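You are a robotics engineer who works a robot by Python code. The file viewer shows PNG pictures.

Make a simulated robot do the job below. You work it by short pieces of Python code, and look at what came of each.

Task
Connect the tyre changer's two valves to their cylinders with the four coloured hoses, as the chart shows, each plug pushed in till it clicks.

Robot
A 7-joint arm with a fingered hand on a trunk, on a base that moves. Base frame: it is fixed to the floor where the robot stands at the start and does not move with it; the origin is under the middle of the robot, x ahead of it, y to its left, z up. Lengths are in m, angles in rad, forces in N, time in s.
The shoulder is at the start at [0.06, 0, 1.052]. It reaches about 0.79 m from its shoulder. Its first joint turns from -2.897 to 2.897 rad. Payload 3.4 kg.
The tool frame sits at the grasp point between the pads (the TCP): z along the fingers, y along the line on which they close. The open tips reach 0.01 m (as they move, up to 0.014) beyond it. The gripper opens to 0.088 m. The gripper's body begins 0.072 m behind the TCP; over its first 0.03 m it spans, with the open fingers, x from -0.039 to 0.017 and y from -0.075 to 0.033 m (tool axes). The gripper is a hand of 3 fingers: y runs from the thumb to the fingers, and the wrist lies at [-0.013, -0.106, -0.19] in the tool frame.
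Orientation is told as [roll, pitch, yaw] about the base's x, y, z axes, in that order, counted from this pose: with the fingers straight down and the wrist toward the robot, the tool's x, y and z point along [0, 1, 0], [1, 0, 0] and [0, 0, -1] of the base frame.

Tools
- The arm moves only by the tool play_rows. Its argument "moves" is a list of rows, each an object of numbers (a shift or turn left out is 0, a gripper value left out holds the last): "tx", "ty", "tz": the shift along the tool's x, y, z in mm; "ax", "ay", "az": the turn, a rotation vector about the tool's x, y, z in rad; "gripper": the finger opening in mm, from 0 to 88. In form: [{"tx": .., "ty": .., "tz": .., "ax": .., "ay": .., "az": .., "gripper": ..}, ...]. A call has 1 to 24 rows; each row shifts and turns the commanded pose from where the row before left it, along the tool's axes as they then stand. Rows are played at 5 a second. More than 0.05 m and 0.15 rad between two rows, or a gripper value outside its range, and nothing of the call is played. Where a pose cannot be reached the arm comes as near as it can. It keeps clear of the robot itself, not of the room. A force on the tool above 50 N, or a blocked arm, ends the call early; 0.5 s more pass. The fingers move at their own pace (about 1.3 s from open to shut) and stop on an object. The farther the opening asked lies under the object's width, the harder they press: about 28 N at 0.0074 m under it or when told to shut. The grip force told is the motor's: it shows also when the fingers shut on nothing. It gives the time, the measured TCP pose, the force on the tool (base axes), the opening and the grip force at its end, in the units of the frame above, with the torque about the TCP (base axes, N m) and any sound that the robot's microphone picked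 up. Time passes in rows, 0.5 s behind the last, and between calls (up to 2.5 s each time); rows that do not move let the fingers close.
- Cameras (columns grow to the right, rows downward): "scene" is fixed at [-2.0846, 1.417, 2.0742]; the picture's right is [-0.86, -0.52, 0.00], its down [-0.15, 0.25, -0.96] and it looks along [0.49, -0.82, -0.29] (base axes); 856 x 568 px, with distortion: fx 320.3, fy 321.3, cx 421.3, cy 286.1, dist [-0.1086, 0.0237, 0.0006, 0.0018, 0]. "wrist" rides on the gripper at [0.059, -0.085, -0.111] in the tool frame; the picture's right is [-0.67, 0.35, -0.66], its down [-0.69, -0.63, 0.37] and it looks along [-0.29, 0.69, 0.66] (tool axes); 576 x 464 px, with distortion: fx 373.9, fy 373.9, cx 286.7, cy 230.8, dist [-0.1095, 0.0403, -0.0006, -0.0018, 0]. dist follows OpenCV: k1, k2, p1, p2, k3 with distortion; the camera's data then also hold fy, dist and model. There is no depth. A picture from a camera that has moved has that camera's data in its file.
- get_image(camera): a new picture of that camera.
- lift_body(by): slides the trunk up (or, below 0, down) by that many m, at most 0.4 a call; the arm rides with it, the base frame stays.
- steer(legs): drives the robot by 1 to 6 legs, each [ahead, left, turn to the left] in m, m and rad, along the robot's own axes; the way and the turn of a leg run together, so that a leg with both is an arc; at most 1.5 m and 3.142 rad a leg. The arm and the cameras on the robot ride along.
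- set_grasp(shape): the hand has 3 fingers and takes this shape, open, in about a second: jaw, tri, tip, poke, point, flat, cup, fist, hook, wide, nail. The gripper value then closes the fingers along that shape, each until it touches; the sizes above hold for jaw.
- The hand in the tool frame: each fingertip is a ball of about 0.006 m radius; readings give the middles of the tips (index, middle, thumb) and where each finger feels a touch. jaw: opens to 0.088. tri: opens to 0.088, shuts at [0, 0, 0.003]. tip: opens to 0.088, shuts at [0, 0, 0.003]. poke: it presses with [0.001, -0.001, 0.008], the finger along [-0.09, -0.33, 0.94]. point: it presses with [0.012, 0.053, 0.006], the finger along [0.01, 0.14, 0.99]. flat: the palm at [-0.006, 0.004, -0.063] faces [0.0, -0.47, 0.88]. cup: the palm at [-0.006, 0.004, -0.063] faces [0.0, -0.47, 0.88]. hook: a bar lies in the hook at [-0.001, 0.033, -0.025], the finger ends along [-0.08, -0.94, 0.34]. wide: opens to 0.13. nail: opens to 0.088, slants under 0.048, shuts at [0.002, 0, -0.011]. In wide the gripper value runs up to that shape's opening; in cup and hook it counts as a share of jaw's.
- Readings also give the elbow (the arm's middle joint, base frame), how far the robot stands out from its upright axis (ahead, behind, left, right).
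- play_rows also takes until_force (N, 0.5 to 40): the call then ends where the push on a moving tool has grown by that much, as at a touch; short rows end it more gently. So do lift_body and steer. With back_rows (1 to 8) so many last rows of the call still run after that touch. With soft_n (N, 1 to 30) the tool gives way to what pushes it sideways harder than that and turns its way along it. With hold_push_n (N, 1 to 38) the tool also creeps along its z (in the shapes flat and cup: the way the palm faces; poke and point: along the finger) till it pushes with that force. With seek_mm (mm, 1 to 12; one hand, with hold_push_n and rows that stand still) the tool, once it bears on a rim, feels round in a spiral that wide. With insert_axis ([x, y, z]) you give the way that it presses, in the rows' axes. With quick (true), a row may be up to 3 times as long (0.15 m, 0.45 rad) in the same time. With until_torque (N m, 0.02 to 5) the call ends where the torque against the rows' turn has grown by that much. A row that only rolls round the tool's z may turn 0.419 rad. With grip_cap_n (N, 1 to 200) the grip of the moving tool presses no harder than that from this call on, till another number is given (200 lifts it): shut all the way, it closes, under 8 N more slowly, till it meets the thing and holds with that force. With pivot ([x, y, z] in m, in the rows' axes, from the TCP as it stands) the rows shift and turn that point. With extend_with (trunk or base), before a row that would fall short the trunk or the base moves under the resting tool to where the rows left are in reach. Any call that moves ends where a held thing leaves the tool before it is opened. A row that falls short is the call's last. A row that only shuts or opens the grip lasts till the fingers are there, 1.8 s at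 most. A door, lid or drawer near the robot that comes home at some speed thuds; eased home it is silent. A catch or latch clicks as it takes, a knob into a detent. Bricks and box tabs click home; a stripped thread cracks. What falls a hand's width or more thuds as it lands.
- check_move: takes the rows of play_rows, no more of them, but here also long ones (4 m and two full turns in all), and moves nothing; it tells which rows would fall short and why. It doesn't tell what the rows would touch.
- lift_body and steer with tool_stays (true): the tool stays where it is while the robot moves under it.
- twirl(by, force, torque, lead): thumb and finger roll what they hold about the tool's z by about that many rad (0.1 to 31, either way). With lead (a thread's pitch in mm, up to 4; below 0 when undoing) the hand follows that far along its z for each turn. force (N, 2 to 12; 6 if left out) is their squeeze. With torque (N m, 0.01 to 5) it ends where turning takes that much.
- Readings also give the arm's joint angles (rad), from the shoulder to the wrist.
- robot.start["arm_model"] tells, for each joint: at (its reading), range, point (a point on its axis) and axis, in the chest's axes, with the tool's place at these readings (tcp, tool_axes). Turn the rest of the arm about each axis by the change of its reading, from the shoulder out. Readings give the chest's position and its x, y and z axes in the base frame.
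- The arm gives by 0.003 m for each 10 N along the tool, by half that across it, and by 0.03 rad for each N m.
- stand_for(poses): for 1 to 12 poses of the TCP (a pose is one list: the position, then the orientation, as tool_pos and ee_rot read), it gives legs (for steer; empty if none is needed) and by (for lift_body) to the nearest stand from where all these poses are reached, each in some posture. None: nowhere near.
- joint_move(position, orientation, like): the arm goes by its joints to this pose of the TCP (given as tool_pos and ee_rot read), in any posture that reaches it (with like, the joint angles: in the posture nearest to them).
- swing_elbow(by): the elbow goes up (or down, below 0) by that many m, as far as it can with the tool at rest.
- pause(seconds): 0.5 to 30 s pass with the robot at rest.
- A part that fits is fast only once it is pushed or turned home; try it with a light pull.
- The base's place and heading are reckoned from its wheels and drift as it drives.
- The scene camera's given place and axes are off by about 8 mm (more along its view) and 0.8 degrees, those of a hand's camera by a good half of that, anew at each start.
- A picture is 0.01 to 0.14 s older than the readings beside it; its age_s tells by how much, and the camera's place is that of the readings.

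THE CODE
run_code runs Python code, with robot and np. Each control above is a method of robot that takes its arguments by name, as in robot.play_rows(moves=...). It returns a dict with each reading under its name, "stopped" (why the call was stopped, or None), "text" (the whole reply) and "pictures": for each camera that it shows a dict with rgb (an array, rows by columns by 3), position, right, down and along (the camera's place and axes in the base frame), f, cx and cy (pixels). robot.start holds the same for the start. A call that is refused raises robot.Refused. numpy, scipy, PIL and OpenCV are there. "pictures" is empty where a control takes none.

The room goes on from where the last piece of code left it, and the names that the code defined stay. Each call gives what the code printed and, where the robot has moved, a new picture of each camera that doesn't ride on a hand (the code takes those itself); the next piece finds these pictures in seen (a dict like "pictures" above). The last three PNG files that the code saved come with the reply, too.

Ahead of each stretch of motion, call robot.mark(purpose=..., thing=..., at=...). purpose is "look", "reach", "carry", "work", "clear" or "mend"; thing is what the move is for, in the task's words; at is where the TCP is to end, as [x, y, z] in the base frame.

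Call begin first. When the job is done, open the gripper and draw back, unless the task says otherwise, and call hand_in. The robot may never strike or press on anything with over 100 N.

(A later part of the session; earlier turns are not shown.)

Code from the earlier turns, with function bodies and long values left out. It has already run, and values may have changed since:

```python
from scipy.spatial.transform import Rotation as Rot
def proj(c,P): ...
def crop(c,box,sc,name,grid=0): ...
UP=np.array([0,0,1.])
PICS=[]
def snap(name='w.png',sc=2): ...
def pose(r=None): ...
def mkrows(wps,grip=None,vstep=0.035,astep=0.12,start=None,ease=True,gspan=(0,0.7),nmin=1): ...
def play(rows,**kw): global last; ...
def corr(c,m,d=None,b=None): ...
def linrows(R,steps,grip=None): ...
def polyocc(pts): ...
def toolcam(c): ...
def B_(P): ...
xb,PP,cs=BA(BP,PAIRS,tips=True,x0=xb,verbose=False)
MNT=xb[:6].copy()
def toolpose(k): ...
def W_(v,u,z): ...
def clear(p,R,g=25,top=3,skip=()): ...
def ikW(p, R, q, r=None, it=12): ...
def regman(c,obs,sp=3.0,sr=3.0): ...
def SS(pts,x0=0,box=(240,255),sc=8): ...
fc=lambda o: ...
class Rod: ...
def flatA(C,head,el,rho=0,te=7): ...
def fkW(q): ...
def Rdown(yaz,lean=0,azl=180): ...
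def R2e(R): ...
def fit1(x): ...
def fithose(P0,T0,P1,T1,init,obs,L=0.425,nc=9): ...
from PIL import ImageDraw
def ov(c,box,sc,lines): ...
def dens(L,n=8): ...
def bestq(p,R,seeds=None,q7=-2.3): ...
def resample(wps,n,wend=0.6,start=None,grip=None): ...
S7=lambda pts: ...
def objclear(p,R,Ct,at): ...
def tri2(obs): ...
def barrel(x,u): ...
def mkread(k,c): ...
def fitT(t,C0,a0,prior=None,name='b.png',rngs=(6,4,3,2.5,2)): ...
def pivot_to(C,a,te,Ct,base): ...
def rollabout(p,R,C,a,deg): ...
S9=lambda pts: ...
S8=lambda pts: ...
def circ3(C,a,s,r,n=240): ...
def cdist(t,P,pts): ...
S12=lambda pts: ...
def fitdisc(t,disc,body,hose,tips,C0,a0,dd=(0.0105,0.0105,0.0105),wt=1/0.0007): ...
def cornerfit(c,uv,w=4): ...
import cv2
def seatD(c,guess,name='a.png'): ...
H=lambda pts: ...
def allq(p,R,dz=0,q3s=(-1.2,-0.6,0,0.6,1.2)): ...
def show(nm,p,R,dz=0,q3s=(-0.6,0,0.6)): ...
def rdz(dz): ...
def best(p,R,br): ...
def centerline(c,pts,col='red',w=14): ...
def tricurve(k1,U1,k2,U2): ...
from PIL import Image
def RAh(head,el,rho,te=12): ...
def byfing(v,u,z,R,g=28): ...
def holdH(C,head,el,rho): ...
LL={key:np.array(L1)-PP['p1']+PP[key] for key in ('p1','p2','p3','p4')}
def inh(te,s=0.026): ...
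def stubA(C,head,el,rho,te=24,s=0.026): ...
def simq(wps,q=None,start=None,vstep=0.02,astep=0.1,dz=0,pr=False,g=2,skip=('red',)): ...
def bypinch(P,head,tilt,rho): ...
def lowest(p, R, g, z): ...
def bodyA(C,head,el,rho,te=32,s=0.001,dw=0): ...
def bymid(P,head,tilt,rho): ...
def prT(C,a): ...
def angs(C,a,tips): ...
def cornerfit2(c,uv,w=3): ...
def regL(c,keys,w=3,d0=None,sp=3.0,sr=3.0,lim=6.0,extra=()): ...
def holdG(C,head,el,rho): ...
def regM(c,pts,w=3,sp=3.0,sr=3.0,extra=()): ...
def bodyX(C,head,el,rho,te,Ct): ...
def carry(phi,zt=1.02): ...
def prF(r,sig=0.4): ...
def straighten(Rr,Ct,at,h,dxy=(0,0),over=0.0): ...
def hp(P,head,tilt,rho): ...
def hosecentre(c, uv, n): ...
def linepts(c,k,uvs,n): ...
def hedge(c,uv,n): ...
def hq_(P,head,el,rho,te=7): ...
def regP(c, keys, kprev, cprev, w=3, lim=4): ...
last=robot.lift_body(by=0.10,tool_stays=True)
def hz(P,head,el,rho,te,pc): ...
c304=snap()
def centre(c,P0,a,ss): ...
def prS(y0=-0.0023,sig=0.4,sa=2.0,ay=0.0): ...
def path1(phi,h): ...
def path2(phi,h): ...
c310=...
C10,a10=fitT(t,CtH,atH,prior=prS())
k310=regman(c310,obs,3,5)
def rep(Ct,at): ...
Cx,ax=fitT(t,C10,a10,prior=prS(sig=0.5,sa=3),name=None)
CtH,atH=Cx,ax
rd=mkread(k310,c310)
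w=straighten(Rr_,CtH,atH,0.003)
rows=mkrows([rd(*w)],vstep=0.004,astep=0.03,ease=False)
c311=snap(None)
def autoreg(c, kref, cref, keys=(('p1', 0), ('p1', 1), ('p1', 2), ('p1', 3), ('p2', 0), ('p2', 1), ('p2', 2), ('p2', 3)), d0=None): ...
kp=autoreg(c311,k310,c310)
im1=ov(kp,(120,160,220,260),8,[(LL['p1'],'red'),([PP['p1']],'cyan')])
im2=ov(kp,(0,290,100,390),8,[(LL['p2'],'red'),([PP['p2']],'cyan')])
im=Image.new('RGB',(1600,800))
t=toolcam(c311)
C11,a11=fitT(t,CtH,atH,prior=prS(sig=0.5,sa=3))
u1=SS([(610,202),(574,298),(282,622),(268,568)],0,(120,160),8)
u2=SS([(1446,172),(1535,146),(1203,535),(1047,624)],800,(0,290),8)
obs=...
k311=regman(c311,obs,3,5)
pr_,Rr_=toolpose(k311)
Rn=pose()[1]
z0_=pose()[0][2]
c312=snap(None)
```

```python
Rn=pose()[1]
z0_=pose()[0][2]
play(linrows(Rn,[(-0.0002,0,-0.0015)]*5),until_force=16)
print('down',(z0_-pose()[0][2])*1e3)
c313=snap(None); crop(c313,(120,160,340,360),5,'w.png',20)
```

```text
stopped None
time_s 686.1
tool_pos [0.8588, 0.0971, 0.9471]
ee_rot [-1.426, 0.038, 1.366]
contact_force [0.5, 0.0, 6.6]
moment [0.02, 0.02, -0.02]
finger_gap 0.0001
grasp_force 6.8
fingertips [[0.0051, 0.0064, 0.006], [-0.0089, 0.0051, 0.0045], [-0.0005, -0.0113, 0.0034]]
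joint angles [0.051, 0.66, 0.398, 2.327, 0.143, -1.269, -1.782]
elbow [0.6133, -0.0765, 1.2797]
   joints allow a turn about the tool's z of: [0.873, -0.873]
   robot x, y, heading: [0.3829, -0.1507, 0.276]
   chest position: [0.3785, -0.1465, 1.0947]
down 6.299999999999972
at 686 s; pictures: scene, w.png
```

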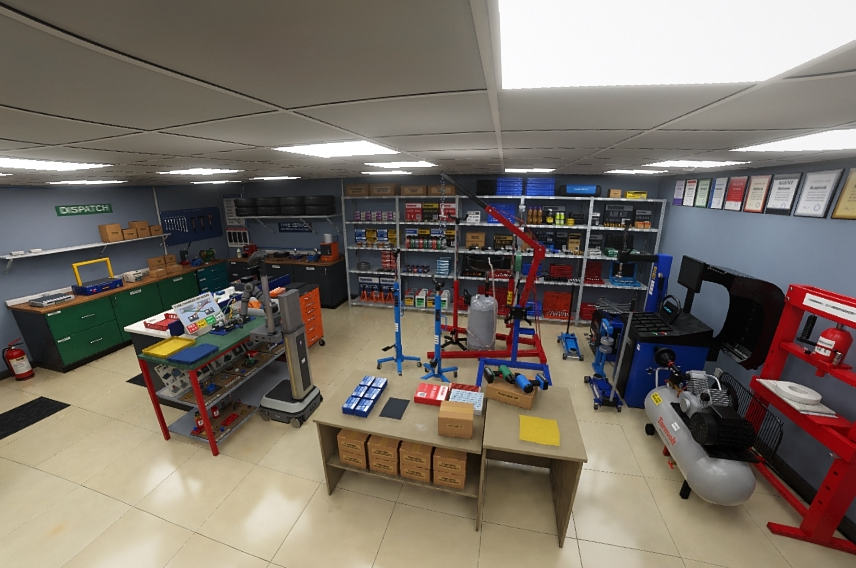

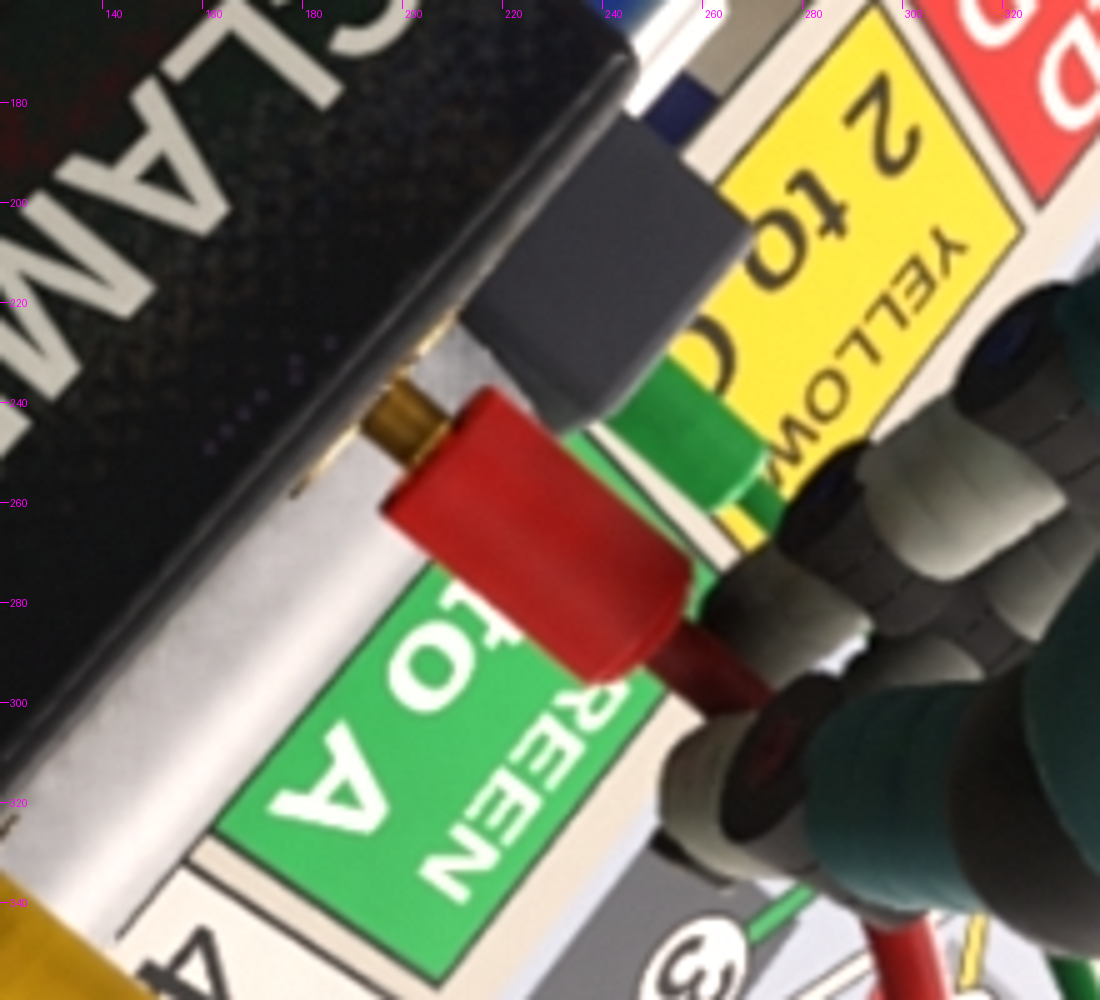

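```python
Rn=pose()[1]
z0_=pose()[0][2]
play(linrows(Rn,[(0,0,-0.0015)]*6),until_force=13)
print('down',(z0_-pose()[0][2])*1e3)
c314=snap(None); crop(c314,(120,160,340,360),5,'w.png',20)
```

```text
stopped None
time_s 687.7
tool_pos [0.8579, 0.0986, 0.9388]
ee_rot [-1.431, 0.037, 1.364]
contact_force [0.1, -0.9, 11.2]
moment [0.02, -0.02, -0.02]
finger_gap 0.0001
grasp_force 7.4
fingertips [[0.0051, 0.0064, 0.006], [-0.0089, 0.0051, 0.0045], [-0.0005, -0.0113, 0.0034]]
joint angles [0.042, 0.696, 0.387, 2.314, 0.134, -1.297, -1.782]
elbow [0.619, -0.0711, 1.2762]
   joints allow a turn about the tool's z of: [0.873, -0.873]
   robot x, y, heading: [0.3829, -0.1507, 0.276]
   chest position: [0.3787, -0.1485, 1.0956]
   heard: snap
down 8.300000000000086
at 688 s; pictures: scene, w.png
```

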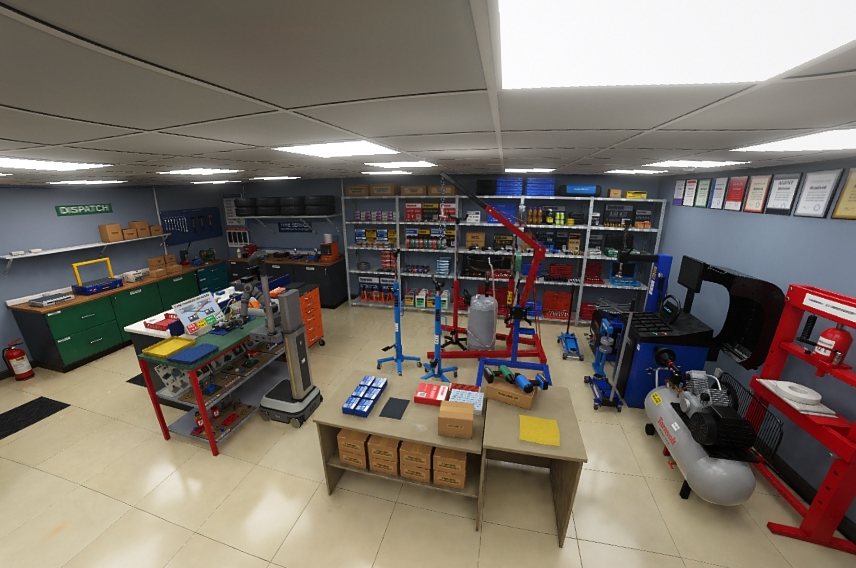

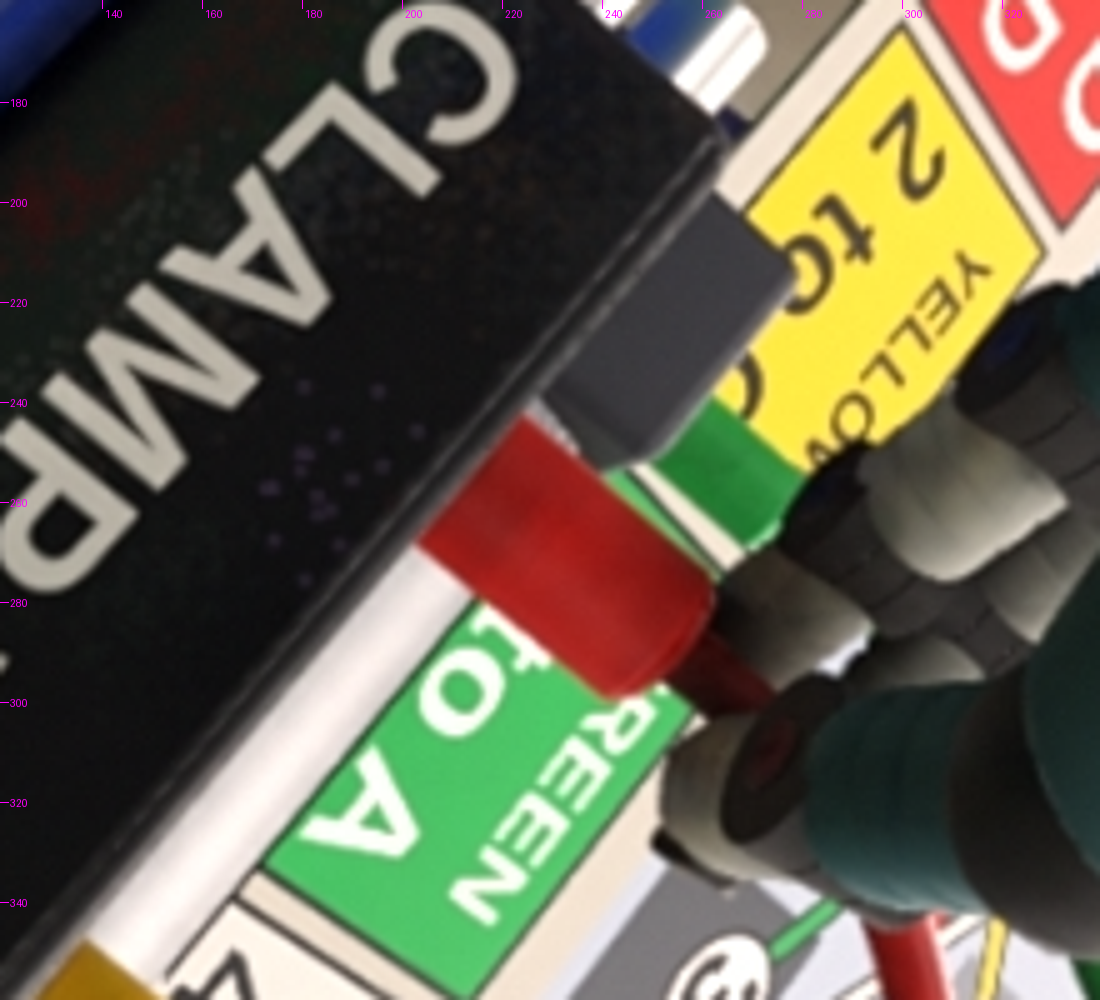

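```python
Rn=pose()[1]
z0_=pose()[0][2]
robot.mark(purpose='work',thing='red hose, second plug: light pull to check the fit',at=[float(x) for x in pose()[0]+np.array([0,0,0.005])])
play(linrows(Rn,[(0,0,0.0015)]*4)+[{},{}])
print('up',(pose()[0][2]-z0_)*1e3)
c315=snap(None); crop(c315,(120,160,340,360),5,'w.png',20)
```

```text
stopped None
time_s 688.9
tool_pos [0.8596, 0.0979, 0.9443]
ee_rot [-1.423, 0.042, 1.362]
contact_force [-1.2, 0.1, 2.4]
moment [0.02, 0.01, 0.04]
finger_gap 0.0001
grasp_force 6.8
fingertips [[0.0051, 0.0064, 0.006], [-0.0089, 0.0051, 0.0045], [-0.0005, -0.0113, 0.0034]]
joint angles [0.045, 0.672, 0.391, 2.323, 0.141, -1.272, -1.778]
elbow [0.6171, -0.0735, 1.2784]
   mean force: [-1.27, -0.08, 2.61]
   joints allow a turn about the tool's z of: [0.873, -0.873]
   robot x, y, heading: [0.3829, -0.1507, 0.276]
   chest position: [0.3791, -0.1482, 1.0954]
up 5.50000000000006
at 689 s; pictures: scene, w.png
```

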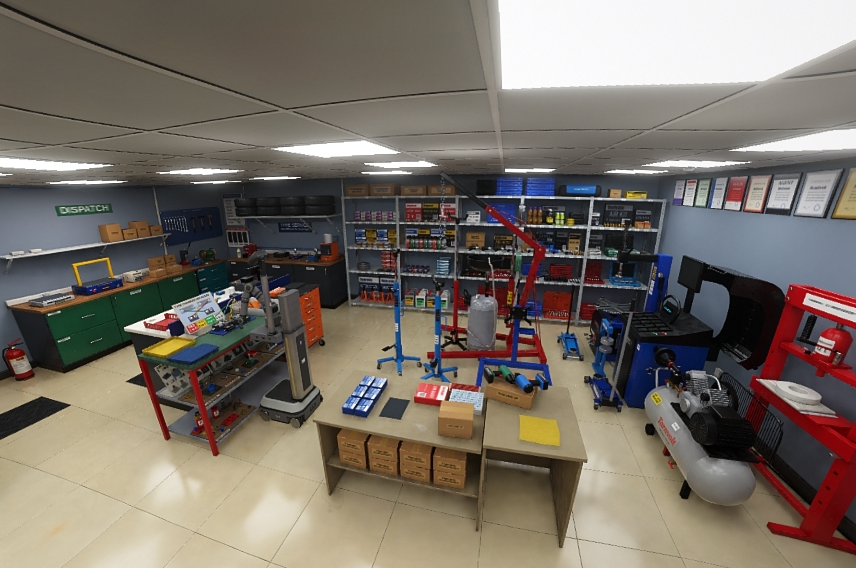

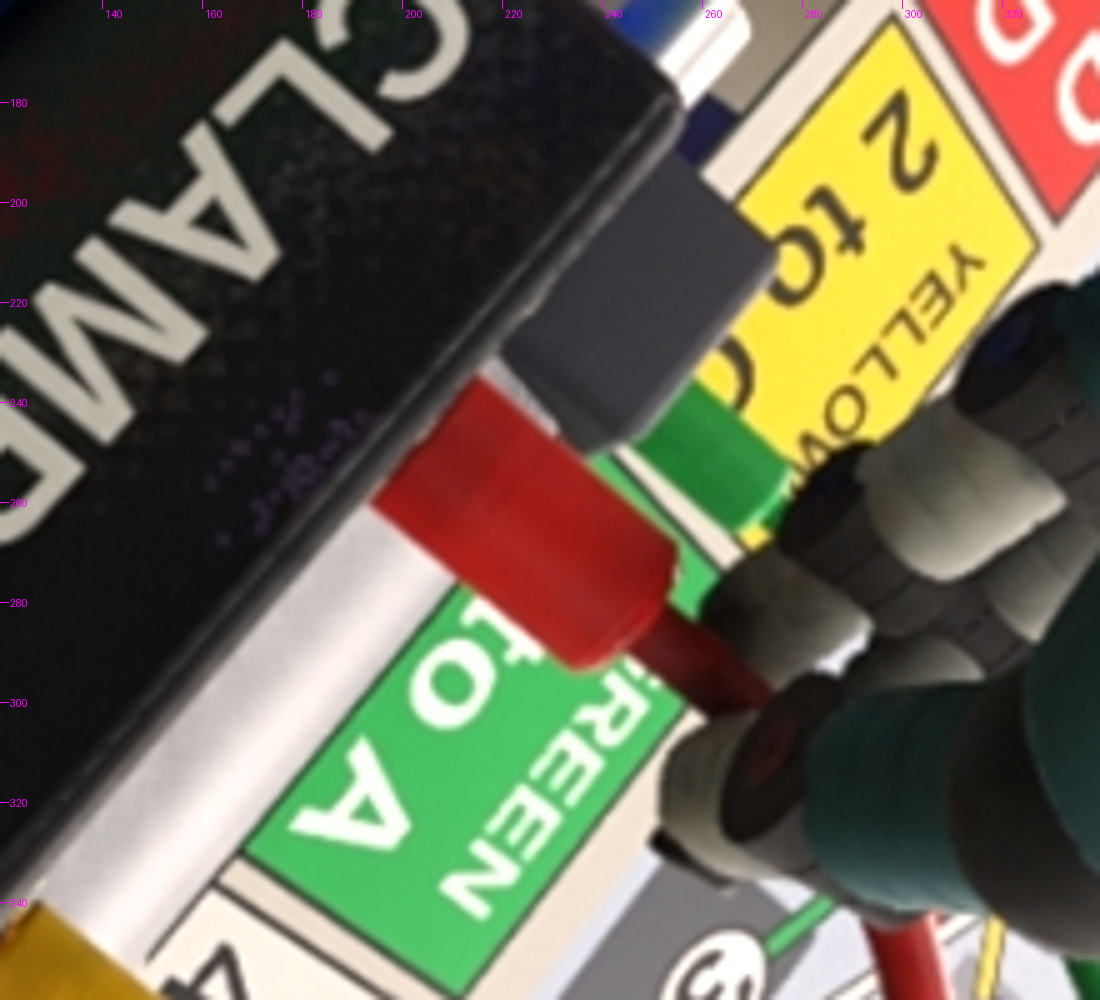

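```python
Rn=pose()[1]
z0_=pose()[0][2]
robot.mark(purpose='work',thing='red hose, second plug: light pull to check the fit',at=[float(x) for x in pose()[0]+np.array([0,0,0.0045])])
play(linrows(Rn,[(0,0,0.0015)]*3)+[{},{}])
print('up',(pose()[0][2]-z0_)*1e3)
c316=snap(None); crop(c316,(120,160,340,360),5,'w.png',20)
```

```text
stopped None
time_s 690.0
tool_pos [0.8607, 0.0988, 0.946]
ee_rot [-1.419, 0.044, 1.364]
contact_force [-1.3, -0.1, -5.1]
moment [0.02, 0.05, -0.01]
finger_gap 0.0001
grasp_force 7.2
fingertips [[0.0051, 0.0064, 0.006], [-0.0089, 0.0051, 0.0045], [0.0007, -0.0108, 0.0039]]
joint angles [0.047, 0.658, 0.394, 2.327, 0.147, -1.262, -1.777]
elbow [0.6138, -0.0771, 1.2785]
   mean force: [-1.84, -0.65, -4.33]
   joints allow a turn about the tool's z of: [0.873, -0.873]
   robot x, y, heading: [0.3829, -0.1507, 0.276]
   chest position: [0.3796, -0.1463, 1.094]
up 1.6999999999999238
at 690 s; pictures: scene, w.png
```

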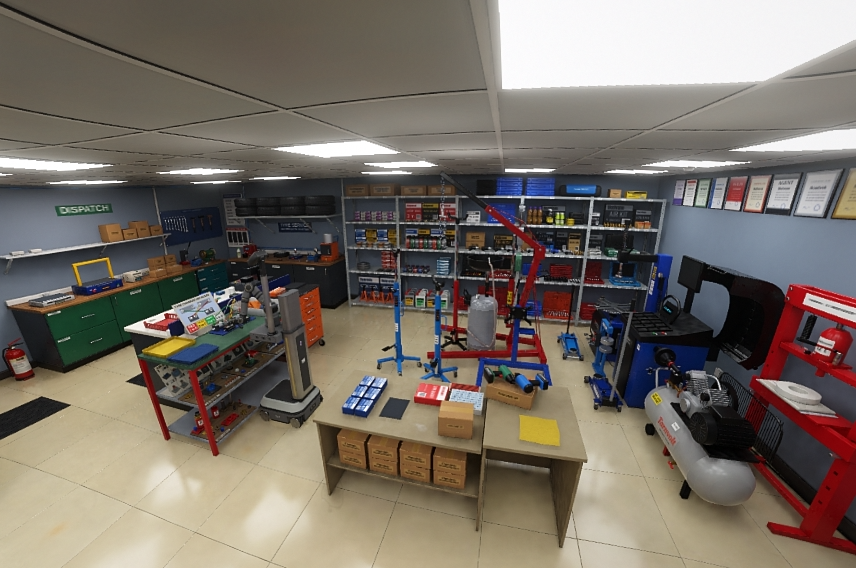

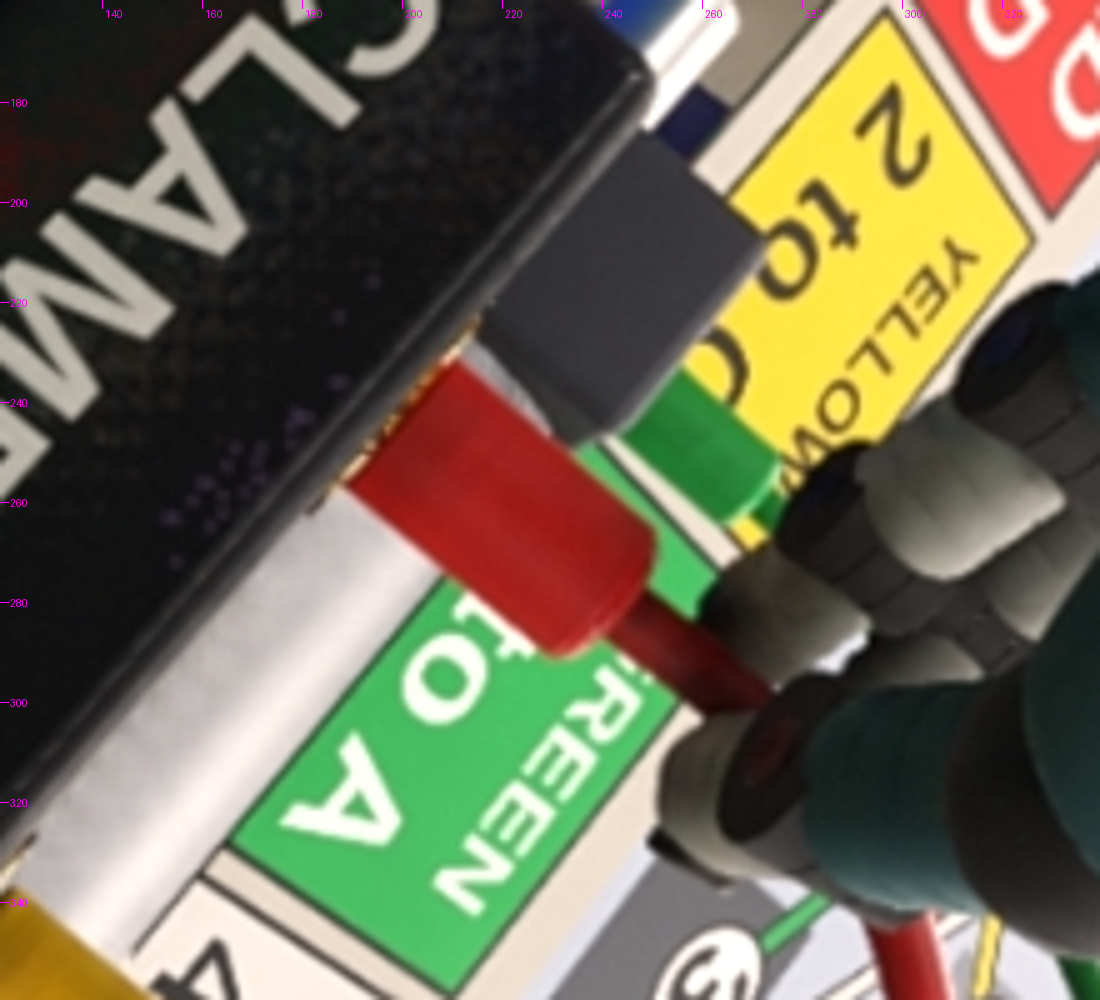

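```python
pc_,Rc_=pose()
tcam=toolcam(c316)
handmask=polyocc([(225,300),(270,240),(335,190),(410,155),(576,230),(576,464),(500,464),(440,330),(350,400),(230,380)])
dt=cv2.distanceTransform((~np.pad(handmask,1,constant_values=True)).astype(np.uint8),cv2.DIST_L2,3)[1:-1,1:-1]
keys=['p1','p2','p3','p4','A','B','C','D']
PPs=np.array([PP[k]+0.008*UP for k in keys])
best=[]
rng=np.random.default_rng(0)
for i in range(30000):
    p=W_(rng.uniform(0.74,0.82),rng.uniform(-0.15,0.0),rng.uniform(1.0,1.1))
    rvv=rng.normal(size=3)*0.35; R=Rot.from_rotvec(rvv).as_matrix()@Rc_
    Pt=(PPs-p)@R
    if ((Pt-tcam['position'])@tcam['along']).min()<0.1: continue
    U=proj(tcam,Pt)
    if U.min()<0 or U[:,0].max()>575 or U[:,1].max()>463: continue
    m=dt[U[:,1].astype(int),U[:,0].astype(int)].min()
    if m>22: best.append((np.linalg.norm(rvv)+2*np.linalg.norm(p-pc_),m,p,R))
best.sort(key=lambda x:x[0]); print(len(best))
good=[]
for cst,m,p,R in best[:40]:
    q,e,er,P=ikW(p,R,np.array(last['joint angles']),r=rdz(0),it=40)
    cam=p+R@tcam['position']
    if e<1e-3 and q[3]<2.5:
        good.append((p,R)); print(len(good)-1,round(cst,2),round(m),B_(p),'cam',B_(cam),q.round(2),fc(clear(p,R,40,1,('red',))))
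```

```text
256
0 0.8 26 [ 0.7616 -0.1469  1.0062] cam [ 0.6148 -0.0937  0.999 ] [-0.25  0.28  0.55  2.34  1.36 -1.18 -2.25] [(86.2, 'yellow', 'middle')]
1 0.82 28 [ 0.7667 -0.1474  1.027 ] cam [ 0.624  -0.0858  1.0115] [-0.12  0.19  0.65  2.39  1.3  -1.15 -2.  ] [(81.3, 'green', 'middle')]
2 0.86 39 [ 0.7613 -0.1401  1.0042] cam [ 0.6207 -0.074   0.9871] [-0.36  0.38  0.48  2.26  1.4  -1.32 -2.19] [(88.5, 'V12', 'index')]
3 0.88 32 [ 0.7437 -0.1404  1.0247] cam [ 0.6033 -0.0753  1.0026] [-0.3   0.28  0.58  2.35  1.42 -1.33 -2.14] [(102.3, 'yellow', 'middle')]
4 0.91 31 [ 0.7929 -0.0859  1.0047] cam [ 0.6556 -0.0113  1.0035] [-0.39  0.51  0.51  1.97  1.52 -1.3  -2.32] [(96.4, 'V12', 'index')]
5 0.91 39 [ 0.752  -0.1335  1.0156] cam [ 0.6127 -0.0629  1.0125] [-0.16  0.24  0.68  2.32  1.46 -1.19 -2.08] [(99.5, 'yellow', 'middle')]
6 0.92 37 [ 0.763  -0.132   1.0034] cam [ 0.6277 -0.0585  0.9772] [-0.52  0.48  0.36  2.16  1.46 -1.42 -2.22] [(86.4, 'V12', 'index')]
7 0.93 27 [ 0.7993 -0.0956  1.0231] cam [ 0.6616 -0.0223  1.0313] [-0.26  0.43  0.59  1.98  1.57 -1.23 -2.41] [(95.3, 'green', 'middle')]
8 0.93 23 [ 0.7681 -0.1273  1.0366] cam [ 0.6259 -0.0642  1.0512] [-0.04  0.11  0.72  2.27  1.58 -0.95 -2.26] [(91.0, 'green', 'middle')]
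9 0.93 45 [ 0.7762 -0.1195  1.0239] cam [ 0.6443 -0.0384  1.0029] [-0.31  0.38  0.55  2.19  1.4  -1.35 -1.99] [(91.6, 'green', 'middle')]
10 0.93 37 [ 0.7583 -0.1129  1.0271] cam [ 0.6226 -0.0374  1.0097] [-0.37  0.36  0.55  2.18  1.49 -1.37 -2.17] [(108.8, 'green', 'middle')]
11 0.94 22 [ 0.7827 -0.0958  1.0124] cam [ 0.6451 -0.0222  1.0217] [-0.27  0.43  0.61  2.03  1.57 -1.25 -2.37] [(99.5, 'V12', 'index')]
12 0.94 27 [ 0.7808 -0.1251  1.0213] cam [ 0.6495 -0.0425  1.0026] [-0.25  0.36  0.58  2.22  1.36 -1.32 -1.89] [(84.8, 'green', 'middle')]
13 0.96 45 [ 0.7873 -0.1489  1.0001] cam [ 0.6689 -0.0585  0.953 ] [-0.49  0.52  0.29  2.21  1.26 -1.49 -1.63] [(64.0, 'table', 'cam')]
14 0.96 33 [ 0.7749 -0.1262  1.0287] cam [ 0.645  -0.0434  1.0025] [-0.27  0.34  0.57  2.25  1.34 -1.36 -1.84] [(85.8, 'green', 'middle')]
15 0.96 32 [ 0.8075 -0.1076  1.0229] cam [ 0.6781 -0.0206  1.0132] [-0.36  0.5   0.48  1.94  1.51 -1.34 -2.27] [(78.8, 'green', 'middle')]
16 0.96 35 [ 0.7521 -0.1149  1.0355] cam [ 0.6105 -0.0499  1.0466] [-0.17  0.24  0.72  2.19  1.65 -1.18 -2.47] [(112.1, 'green', 'middle')]
17 0.96 32 [ 0.7495 -0.1241  1.0218] cam [ 0.622  -0.046   0.9766] [-0.46  0.37  0.46  2.35  1.28 -1.51 -1.62] [(87.8, 'table', 'cam')]
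18 0.96 23 [ 0.7779 -0.1479  1.04  ] cam [ 0.649  -0.0677  1.0031] [-0.18  0.28  0.6   2.35  1.21 -1.37 -1.7 ] [(67.2, 'green', 'middle')]
19 0.97 43 [ 0.7725 -0.1351  1.0044] cam [ 0.6472 -0.0494  0.9675] [-0.58  0.53  0.27  2.1   1.46 -1.47 -2.09] [(81.1, 'table', 'cam')]
20 0.97 27 [ 0.7922 -0.1374  1.052 ] cam [ 0.6513 -0.0811  1.0889] [ 0.07  0.14  0.74  2.1   1.83 -0.88 -2.77] [(67.5, 'green', 'middle')]
21 0.97 48 [ 0.7867 -0.1331  1.0388] cam [ 0.6512 -0.0559  1.0491] [-0.08  0.24  0.68  2.15  1.58 -1.09 -2.29] [(72.0, 'green', 'middle')]
22 0.97 27 [ 0.7953 -0.0976  1.0208] cam [ 0.6577 -0.0255  1.0375] [-0.26  0.47  0.61  1.92  1.64 -1.27 -2.62] [(99.0, 'green', 'middle')]
23 0.99 32 [ 0.7628 -0.094   1.0566] cam [ 0.6249 -0.0207  1.0555] [-0.21  0.25  0.71  2.12  1.6  -1.25 -2.29] [(115.7, 'green', 'middle')]
24 0.99 32 [ 0.7402 -0.1137  1.0731] cam [ 0.5953 -0.0577  1.0906] [-0.13 -0.01  0.72  2.23  1.83 -1.   -2.62] [(119.4, 'green', 'middle')]
25 0.99 33 [ 0.7488 -0.0741  1.0313] cam [ 0.607  -0.009   1.0404] [-0.33  0.38  0.67  2.05  1.66 -1.33 -2.5 ] [(132.3, 'V12', 'index')]
26 0.99 41 [ 0.7607 -0.1211  1.0487] cam [ 0.6213 -0.0523  1.0651] [-0.08  0.17  0.75  2.17  1.71 -1.1  -2.49] [(98.3, 'green', 'middle')]
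27 1.0 32 [ 0.7564 -0.0694  1.0384] cam [0.6221 0.0091 1.0234] [-0.46  0.41  0.55  2.04  1.56 -1.42 -2.19] [(139.1, 'green', 'middle')]
28 1.0 26 [ 0.7692 -0.0736  1.0189] cam [0.6377 0.0101 1.0078] [-0.43  0.46  0.54  2.03  1.52 -1.39 -2.06] [(121.8, 'V12', 'index')]
29 1.0 40 [ 0.7694 -0.1023  1.0203] cam [ 0.6402 -0.0171  0.9989] [-0.53  0.5   0.4   2.01  1.56 -1.45 -2.27] [(107.5, 'V12', 'index')]
30 1.01 30 [ 0.7471 -0.0739  1.0448] cam [ 0.6053 -0.0111  1.0638] [-0.16  0.25  0.8   2.1   1.71 -1.19 -2.44] [(143.6, 'green', 'middle')]
31 1.01 42 [ 0.7554 -0.0899  1.0429] cam [ 0.62   -0.0121  1.038 ] [-0.35  0.36  0.62  2.07  1.61 -1.37 -2.33] [(124.1, 'green', 'middle')]
32 1.01 24 [ 0.7672 -0.0421  1.0057] cam [0.6393 0.0412 0.9722] [-0.78  0.64  0.25  1.85  1.56 -1.51 -2.12] [(86.1, 'table', 'cam')]
33 1.01 32 [ 0.7445 -0.114   1.0052] cam [ 0.6141 -0.0301  0.9859] [-0.32  0.36  0.61  2.31  1.39 -1.4  -1.71] [(101.2, 'table', 'cam')]
34 1.01 40 [ 0.7622 -0.0695  1.0191] cam [0.6353 0.0168 0.9897] [-0.64  0.52  0.36  1.99  1.53 -1.49 -2.04] [(104.1, 'table', 'cam')]
35 1.01 29 [ 0.7612 -0.1189  1.0775] cam [ 0.6186 -0.0596  1.1014] [-0.06  0.05  0.74  2.14  1.86 -1.   -2.73] [(100.8, 'green', 'middle')]
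36 1.02 23 [ 0.7938 -0.0999  1.0177] cam [ 0.6654 -0.0111  1.023 ] [-0.24  0.44  0.61  2.    1.55 -1.28 -2.16] [(93.6, 'green', 'middle')]
37 1.02 39 [ 0.7708 -0.0696  1.0322] cam [0.634  0.0053 1.0421] [-0.35  0.46  0.63  1.92  1.66 -1.36 -2.5 ] [(128.9, 'V12', 'index')]
38 1.03 23 [ 0.7466 -0.1054  1.0358] cam [ 0.6146 -0.025   1.0131] [-0.26  0.27  0.68  2.3   1.4  -1.37 -1.78] [(118.3, 'green', 'middle')]
39 1.03 47 [ 0.7918 -0.1056  1.018 ] cam [ 0.664  -0.0161  1.0102] [-0.45  0.54  0.43  1.89  1.61 -1.41 -2.44] [(92.9, 'green', 'middle')]
at 690 s; pictures: none, as the robot has not moved
```

```python
pf,Rf=good[21]
pc_,Rc_=pose()
w1=(pc_-Rc_[:,2]*0.04+0.003*UP,Rc_)
wps=[w1,(pf,Rf)]
simq(wps,g=40)
rows=mkrows(wps,vstep=0.02,astep=0.09)
print(len(rows),min(clear(p,R,40,1,('red',))[0] for p,R in mkrows.path))
rows=[{'gripper':40.0}]+rows
print(robot.check_move(moves=rows)['text'])
robot.mark(purpose='clear',thing='red hose, second plug',at=[float(x) for x in pf])
play(rows+[{}],grip_cap_n=20)
c317=snap()
```

```text
n 12 min|q6| 1.11 maxdq 0.16 err 0.0 [-0.01  0.25  0.75  2.15  1.57 -1.11 -2.29]
13 (np.float64(20.2), 'table', 'cam')
every row is in reach
fingertips at the last pose, as now bent (base frame): [[0.796, 0.09, 1.032], [0.801, 0.085, 1.044], [0.785, 0.079, 1.037]]
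stopped None
time_s 695.0
tool_pos [0.7898, 0.087, 1.0395]
ee_rot [-1.074, 0.122, 0.736]
contact_force [0.8, -0.3, -0.4]
moment [0.04, -0.04, -0.03]
finger_gap 0.0393
grasp_force 0.0
fingertips [[0.0054, 0.0259, 0.003], [-0.0077, 0.0258, 0.0033], [-0.0002, -0.0282, 0.0019]]
joint angles [-0.03, 0.237, 0.731, 2.162, 1.569, -1.098, -2.278]
elbow [0.5145, -0.0808, 1.3383]
   joints allow a turn about the tool's z of: [5.76, -0.349]
   robot x, y, heading: [0.3829, -0.1507, 0.276]
   chest position: [0.3791, -0.1463, 1.0941]
at 695 s; pictures: scene, w.png
```

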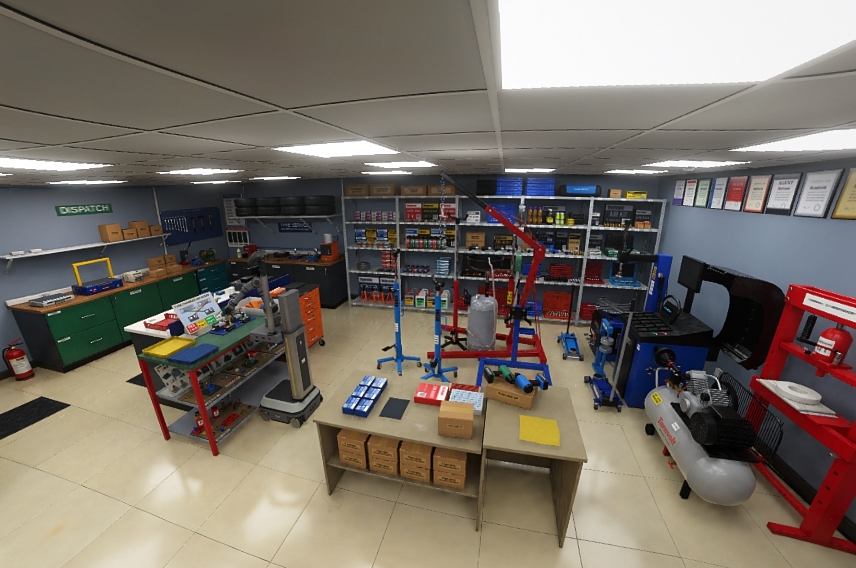

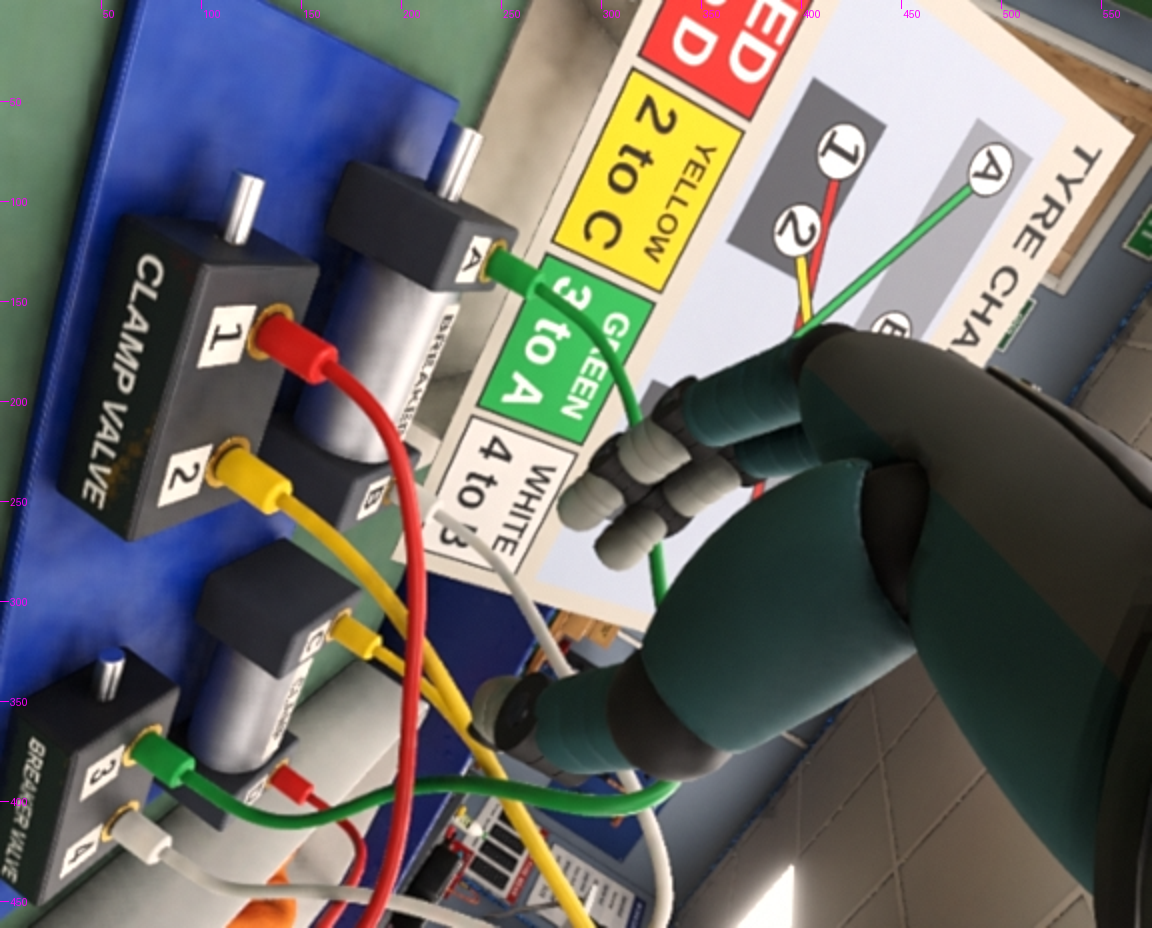

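```python
c318=snap(None)
k318=corr(c318,MNT)
im=Image.new('RGB',(4*360,2*360))
for i,key in enumerate(keys):
    u=proj(k318,PP[key]+0.009*UP); h=30 if key in('p1','p2') else 20
    box=(int(u[0]-h),int(u[1]-h),int(u[0]+h),int(u[1]+h))
    cr=Image.fromarray(c318['rgb']).crop(box).resize((360,360),Image.BICUBIC).rotate(105,Image.BICUBIC)
    ImageDraw.Draw(cr).text((5,5),key,fill='white')
    im.paste(cr,((i%4)*360,(i//4)*360))
im.save('a.png')
print(np.abs(c318['rgb'].astype(int)-c317['rgb'].astype(int)).mean())
g=robot.get_image(camera='scene')['pictures']['scene']
crop(g,(120,260,340,420),5,'b.png')
```

```text
4.686736709770115
at 695 s; pictures: a.png, b.png
```

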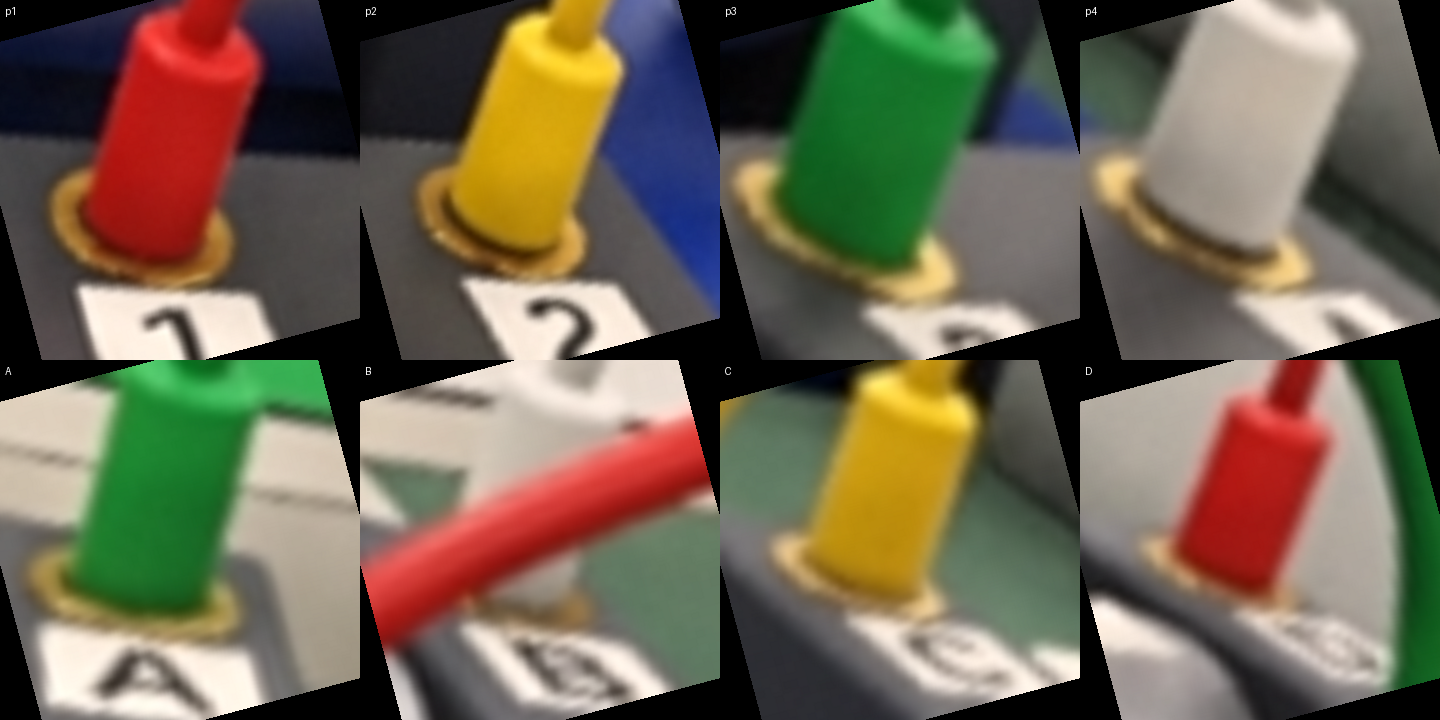

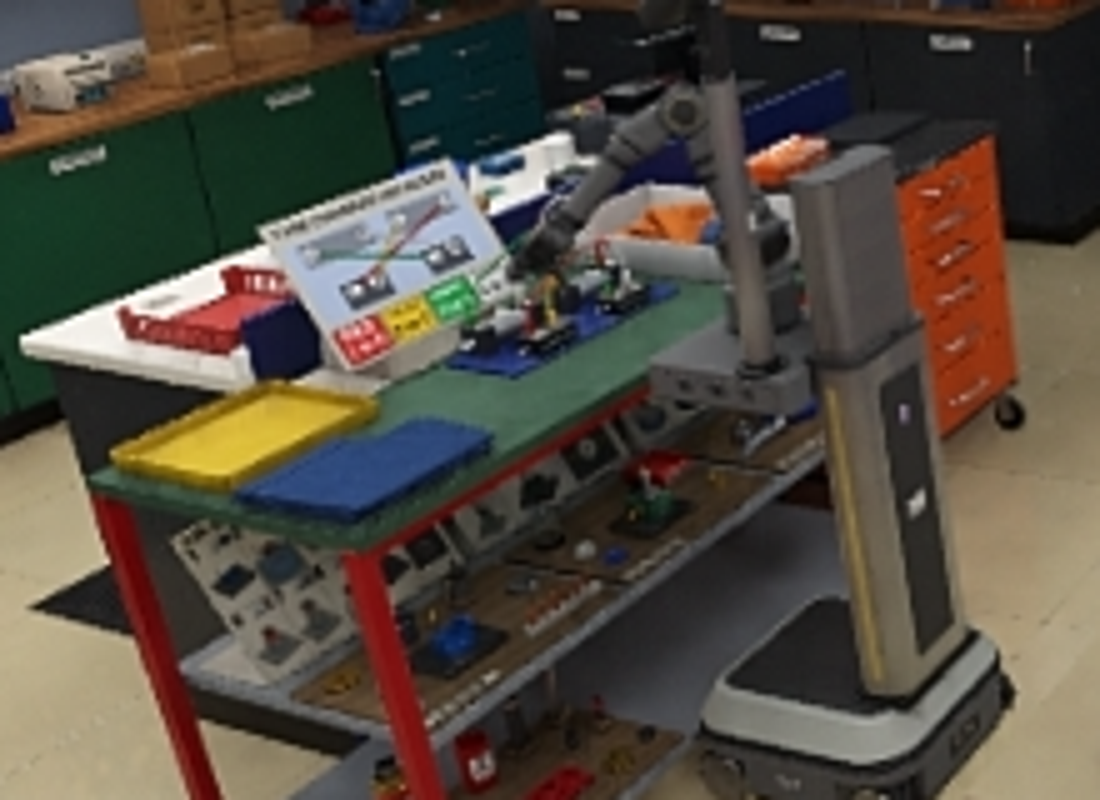

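```python
seen_=set()
for c in PICS:
    r=c.get('r')
    if r and 'heard' in r['text'] and r['time_s'] not in seen_:
        seen_.add(r['time_s']); p=np.array(r['tool_pos'])
        near=min(keys,key=lambda k:np.linalg.norm((PP[k]-p)[:2]))
        print(r['time_s'],[l for l in r['text'].split('\n') if 'heard' in l],near,round(np.linalg.norm((PP[near]-p)[:2])*1e3),r['contact_force'])
crop(c304,(250,160,320,225),10,'a.png')
```

```text
22.7 ['heard: thud'] p4 113 [-0.8, -0.2, -1.0]
66.7 ['heard: thud'] p3 23 [0.1, 0.4, -0.2]
94.3 ['heard: snap'] p2 4 [-1.8, -0.8, 10.2]
154.4 ['heard: snap'] C 3 [-3.0, -1.7, 12.8]
214.6 ['heard: snap'] p4 6 [0.8, 0.3, 9.6]
294.4 ['heard: snap'] B 4 [-2.2, -0.5, 14.1]
398.0 ['heard: snap'] A 2 [1.3, 2.0, 20.4]
501.1 ['heard: snap'] p3 11 [-2.6, -1.9, 12.6]
574.8 ['heard: snap'] D 0 [0.3, -0.5, 11.9]
687.7 ['heard: snap'] p1 8 [0.1, -0.9, 11.2]
at 695 s; pictures: a.png
```

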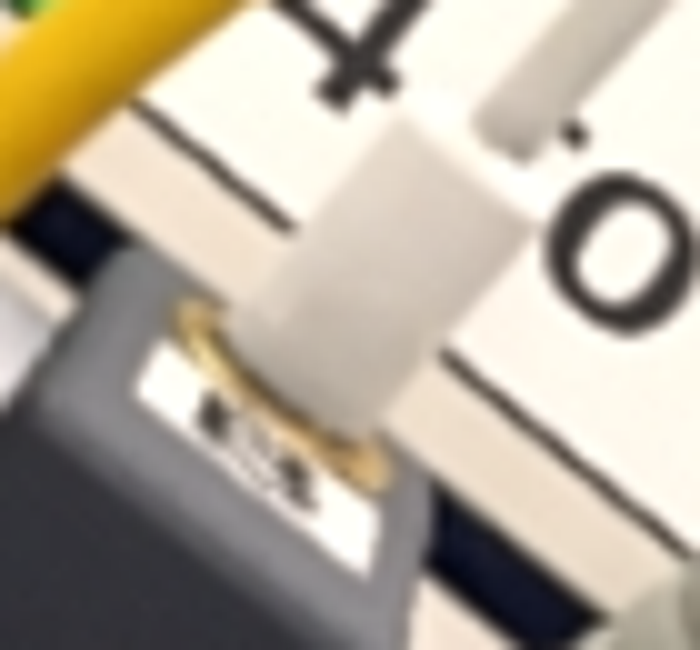

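Request:
hand_in()

```text
Handed in.
```

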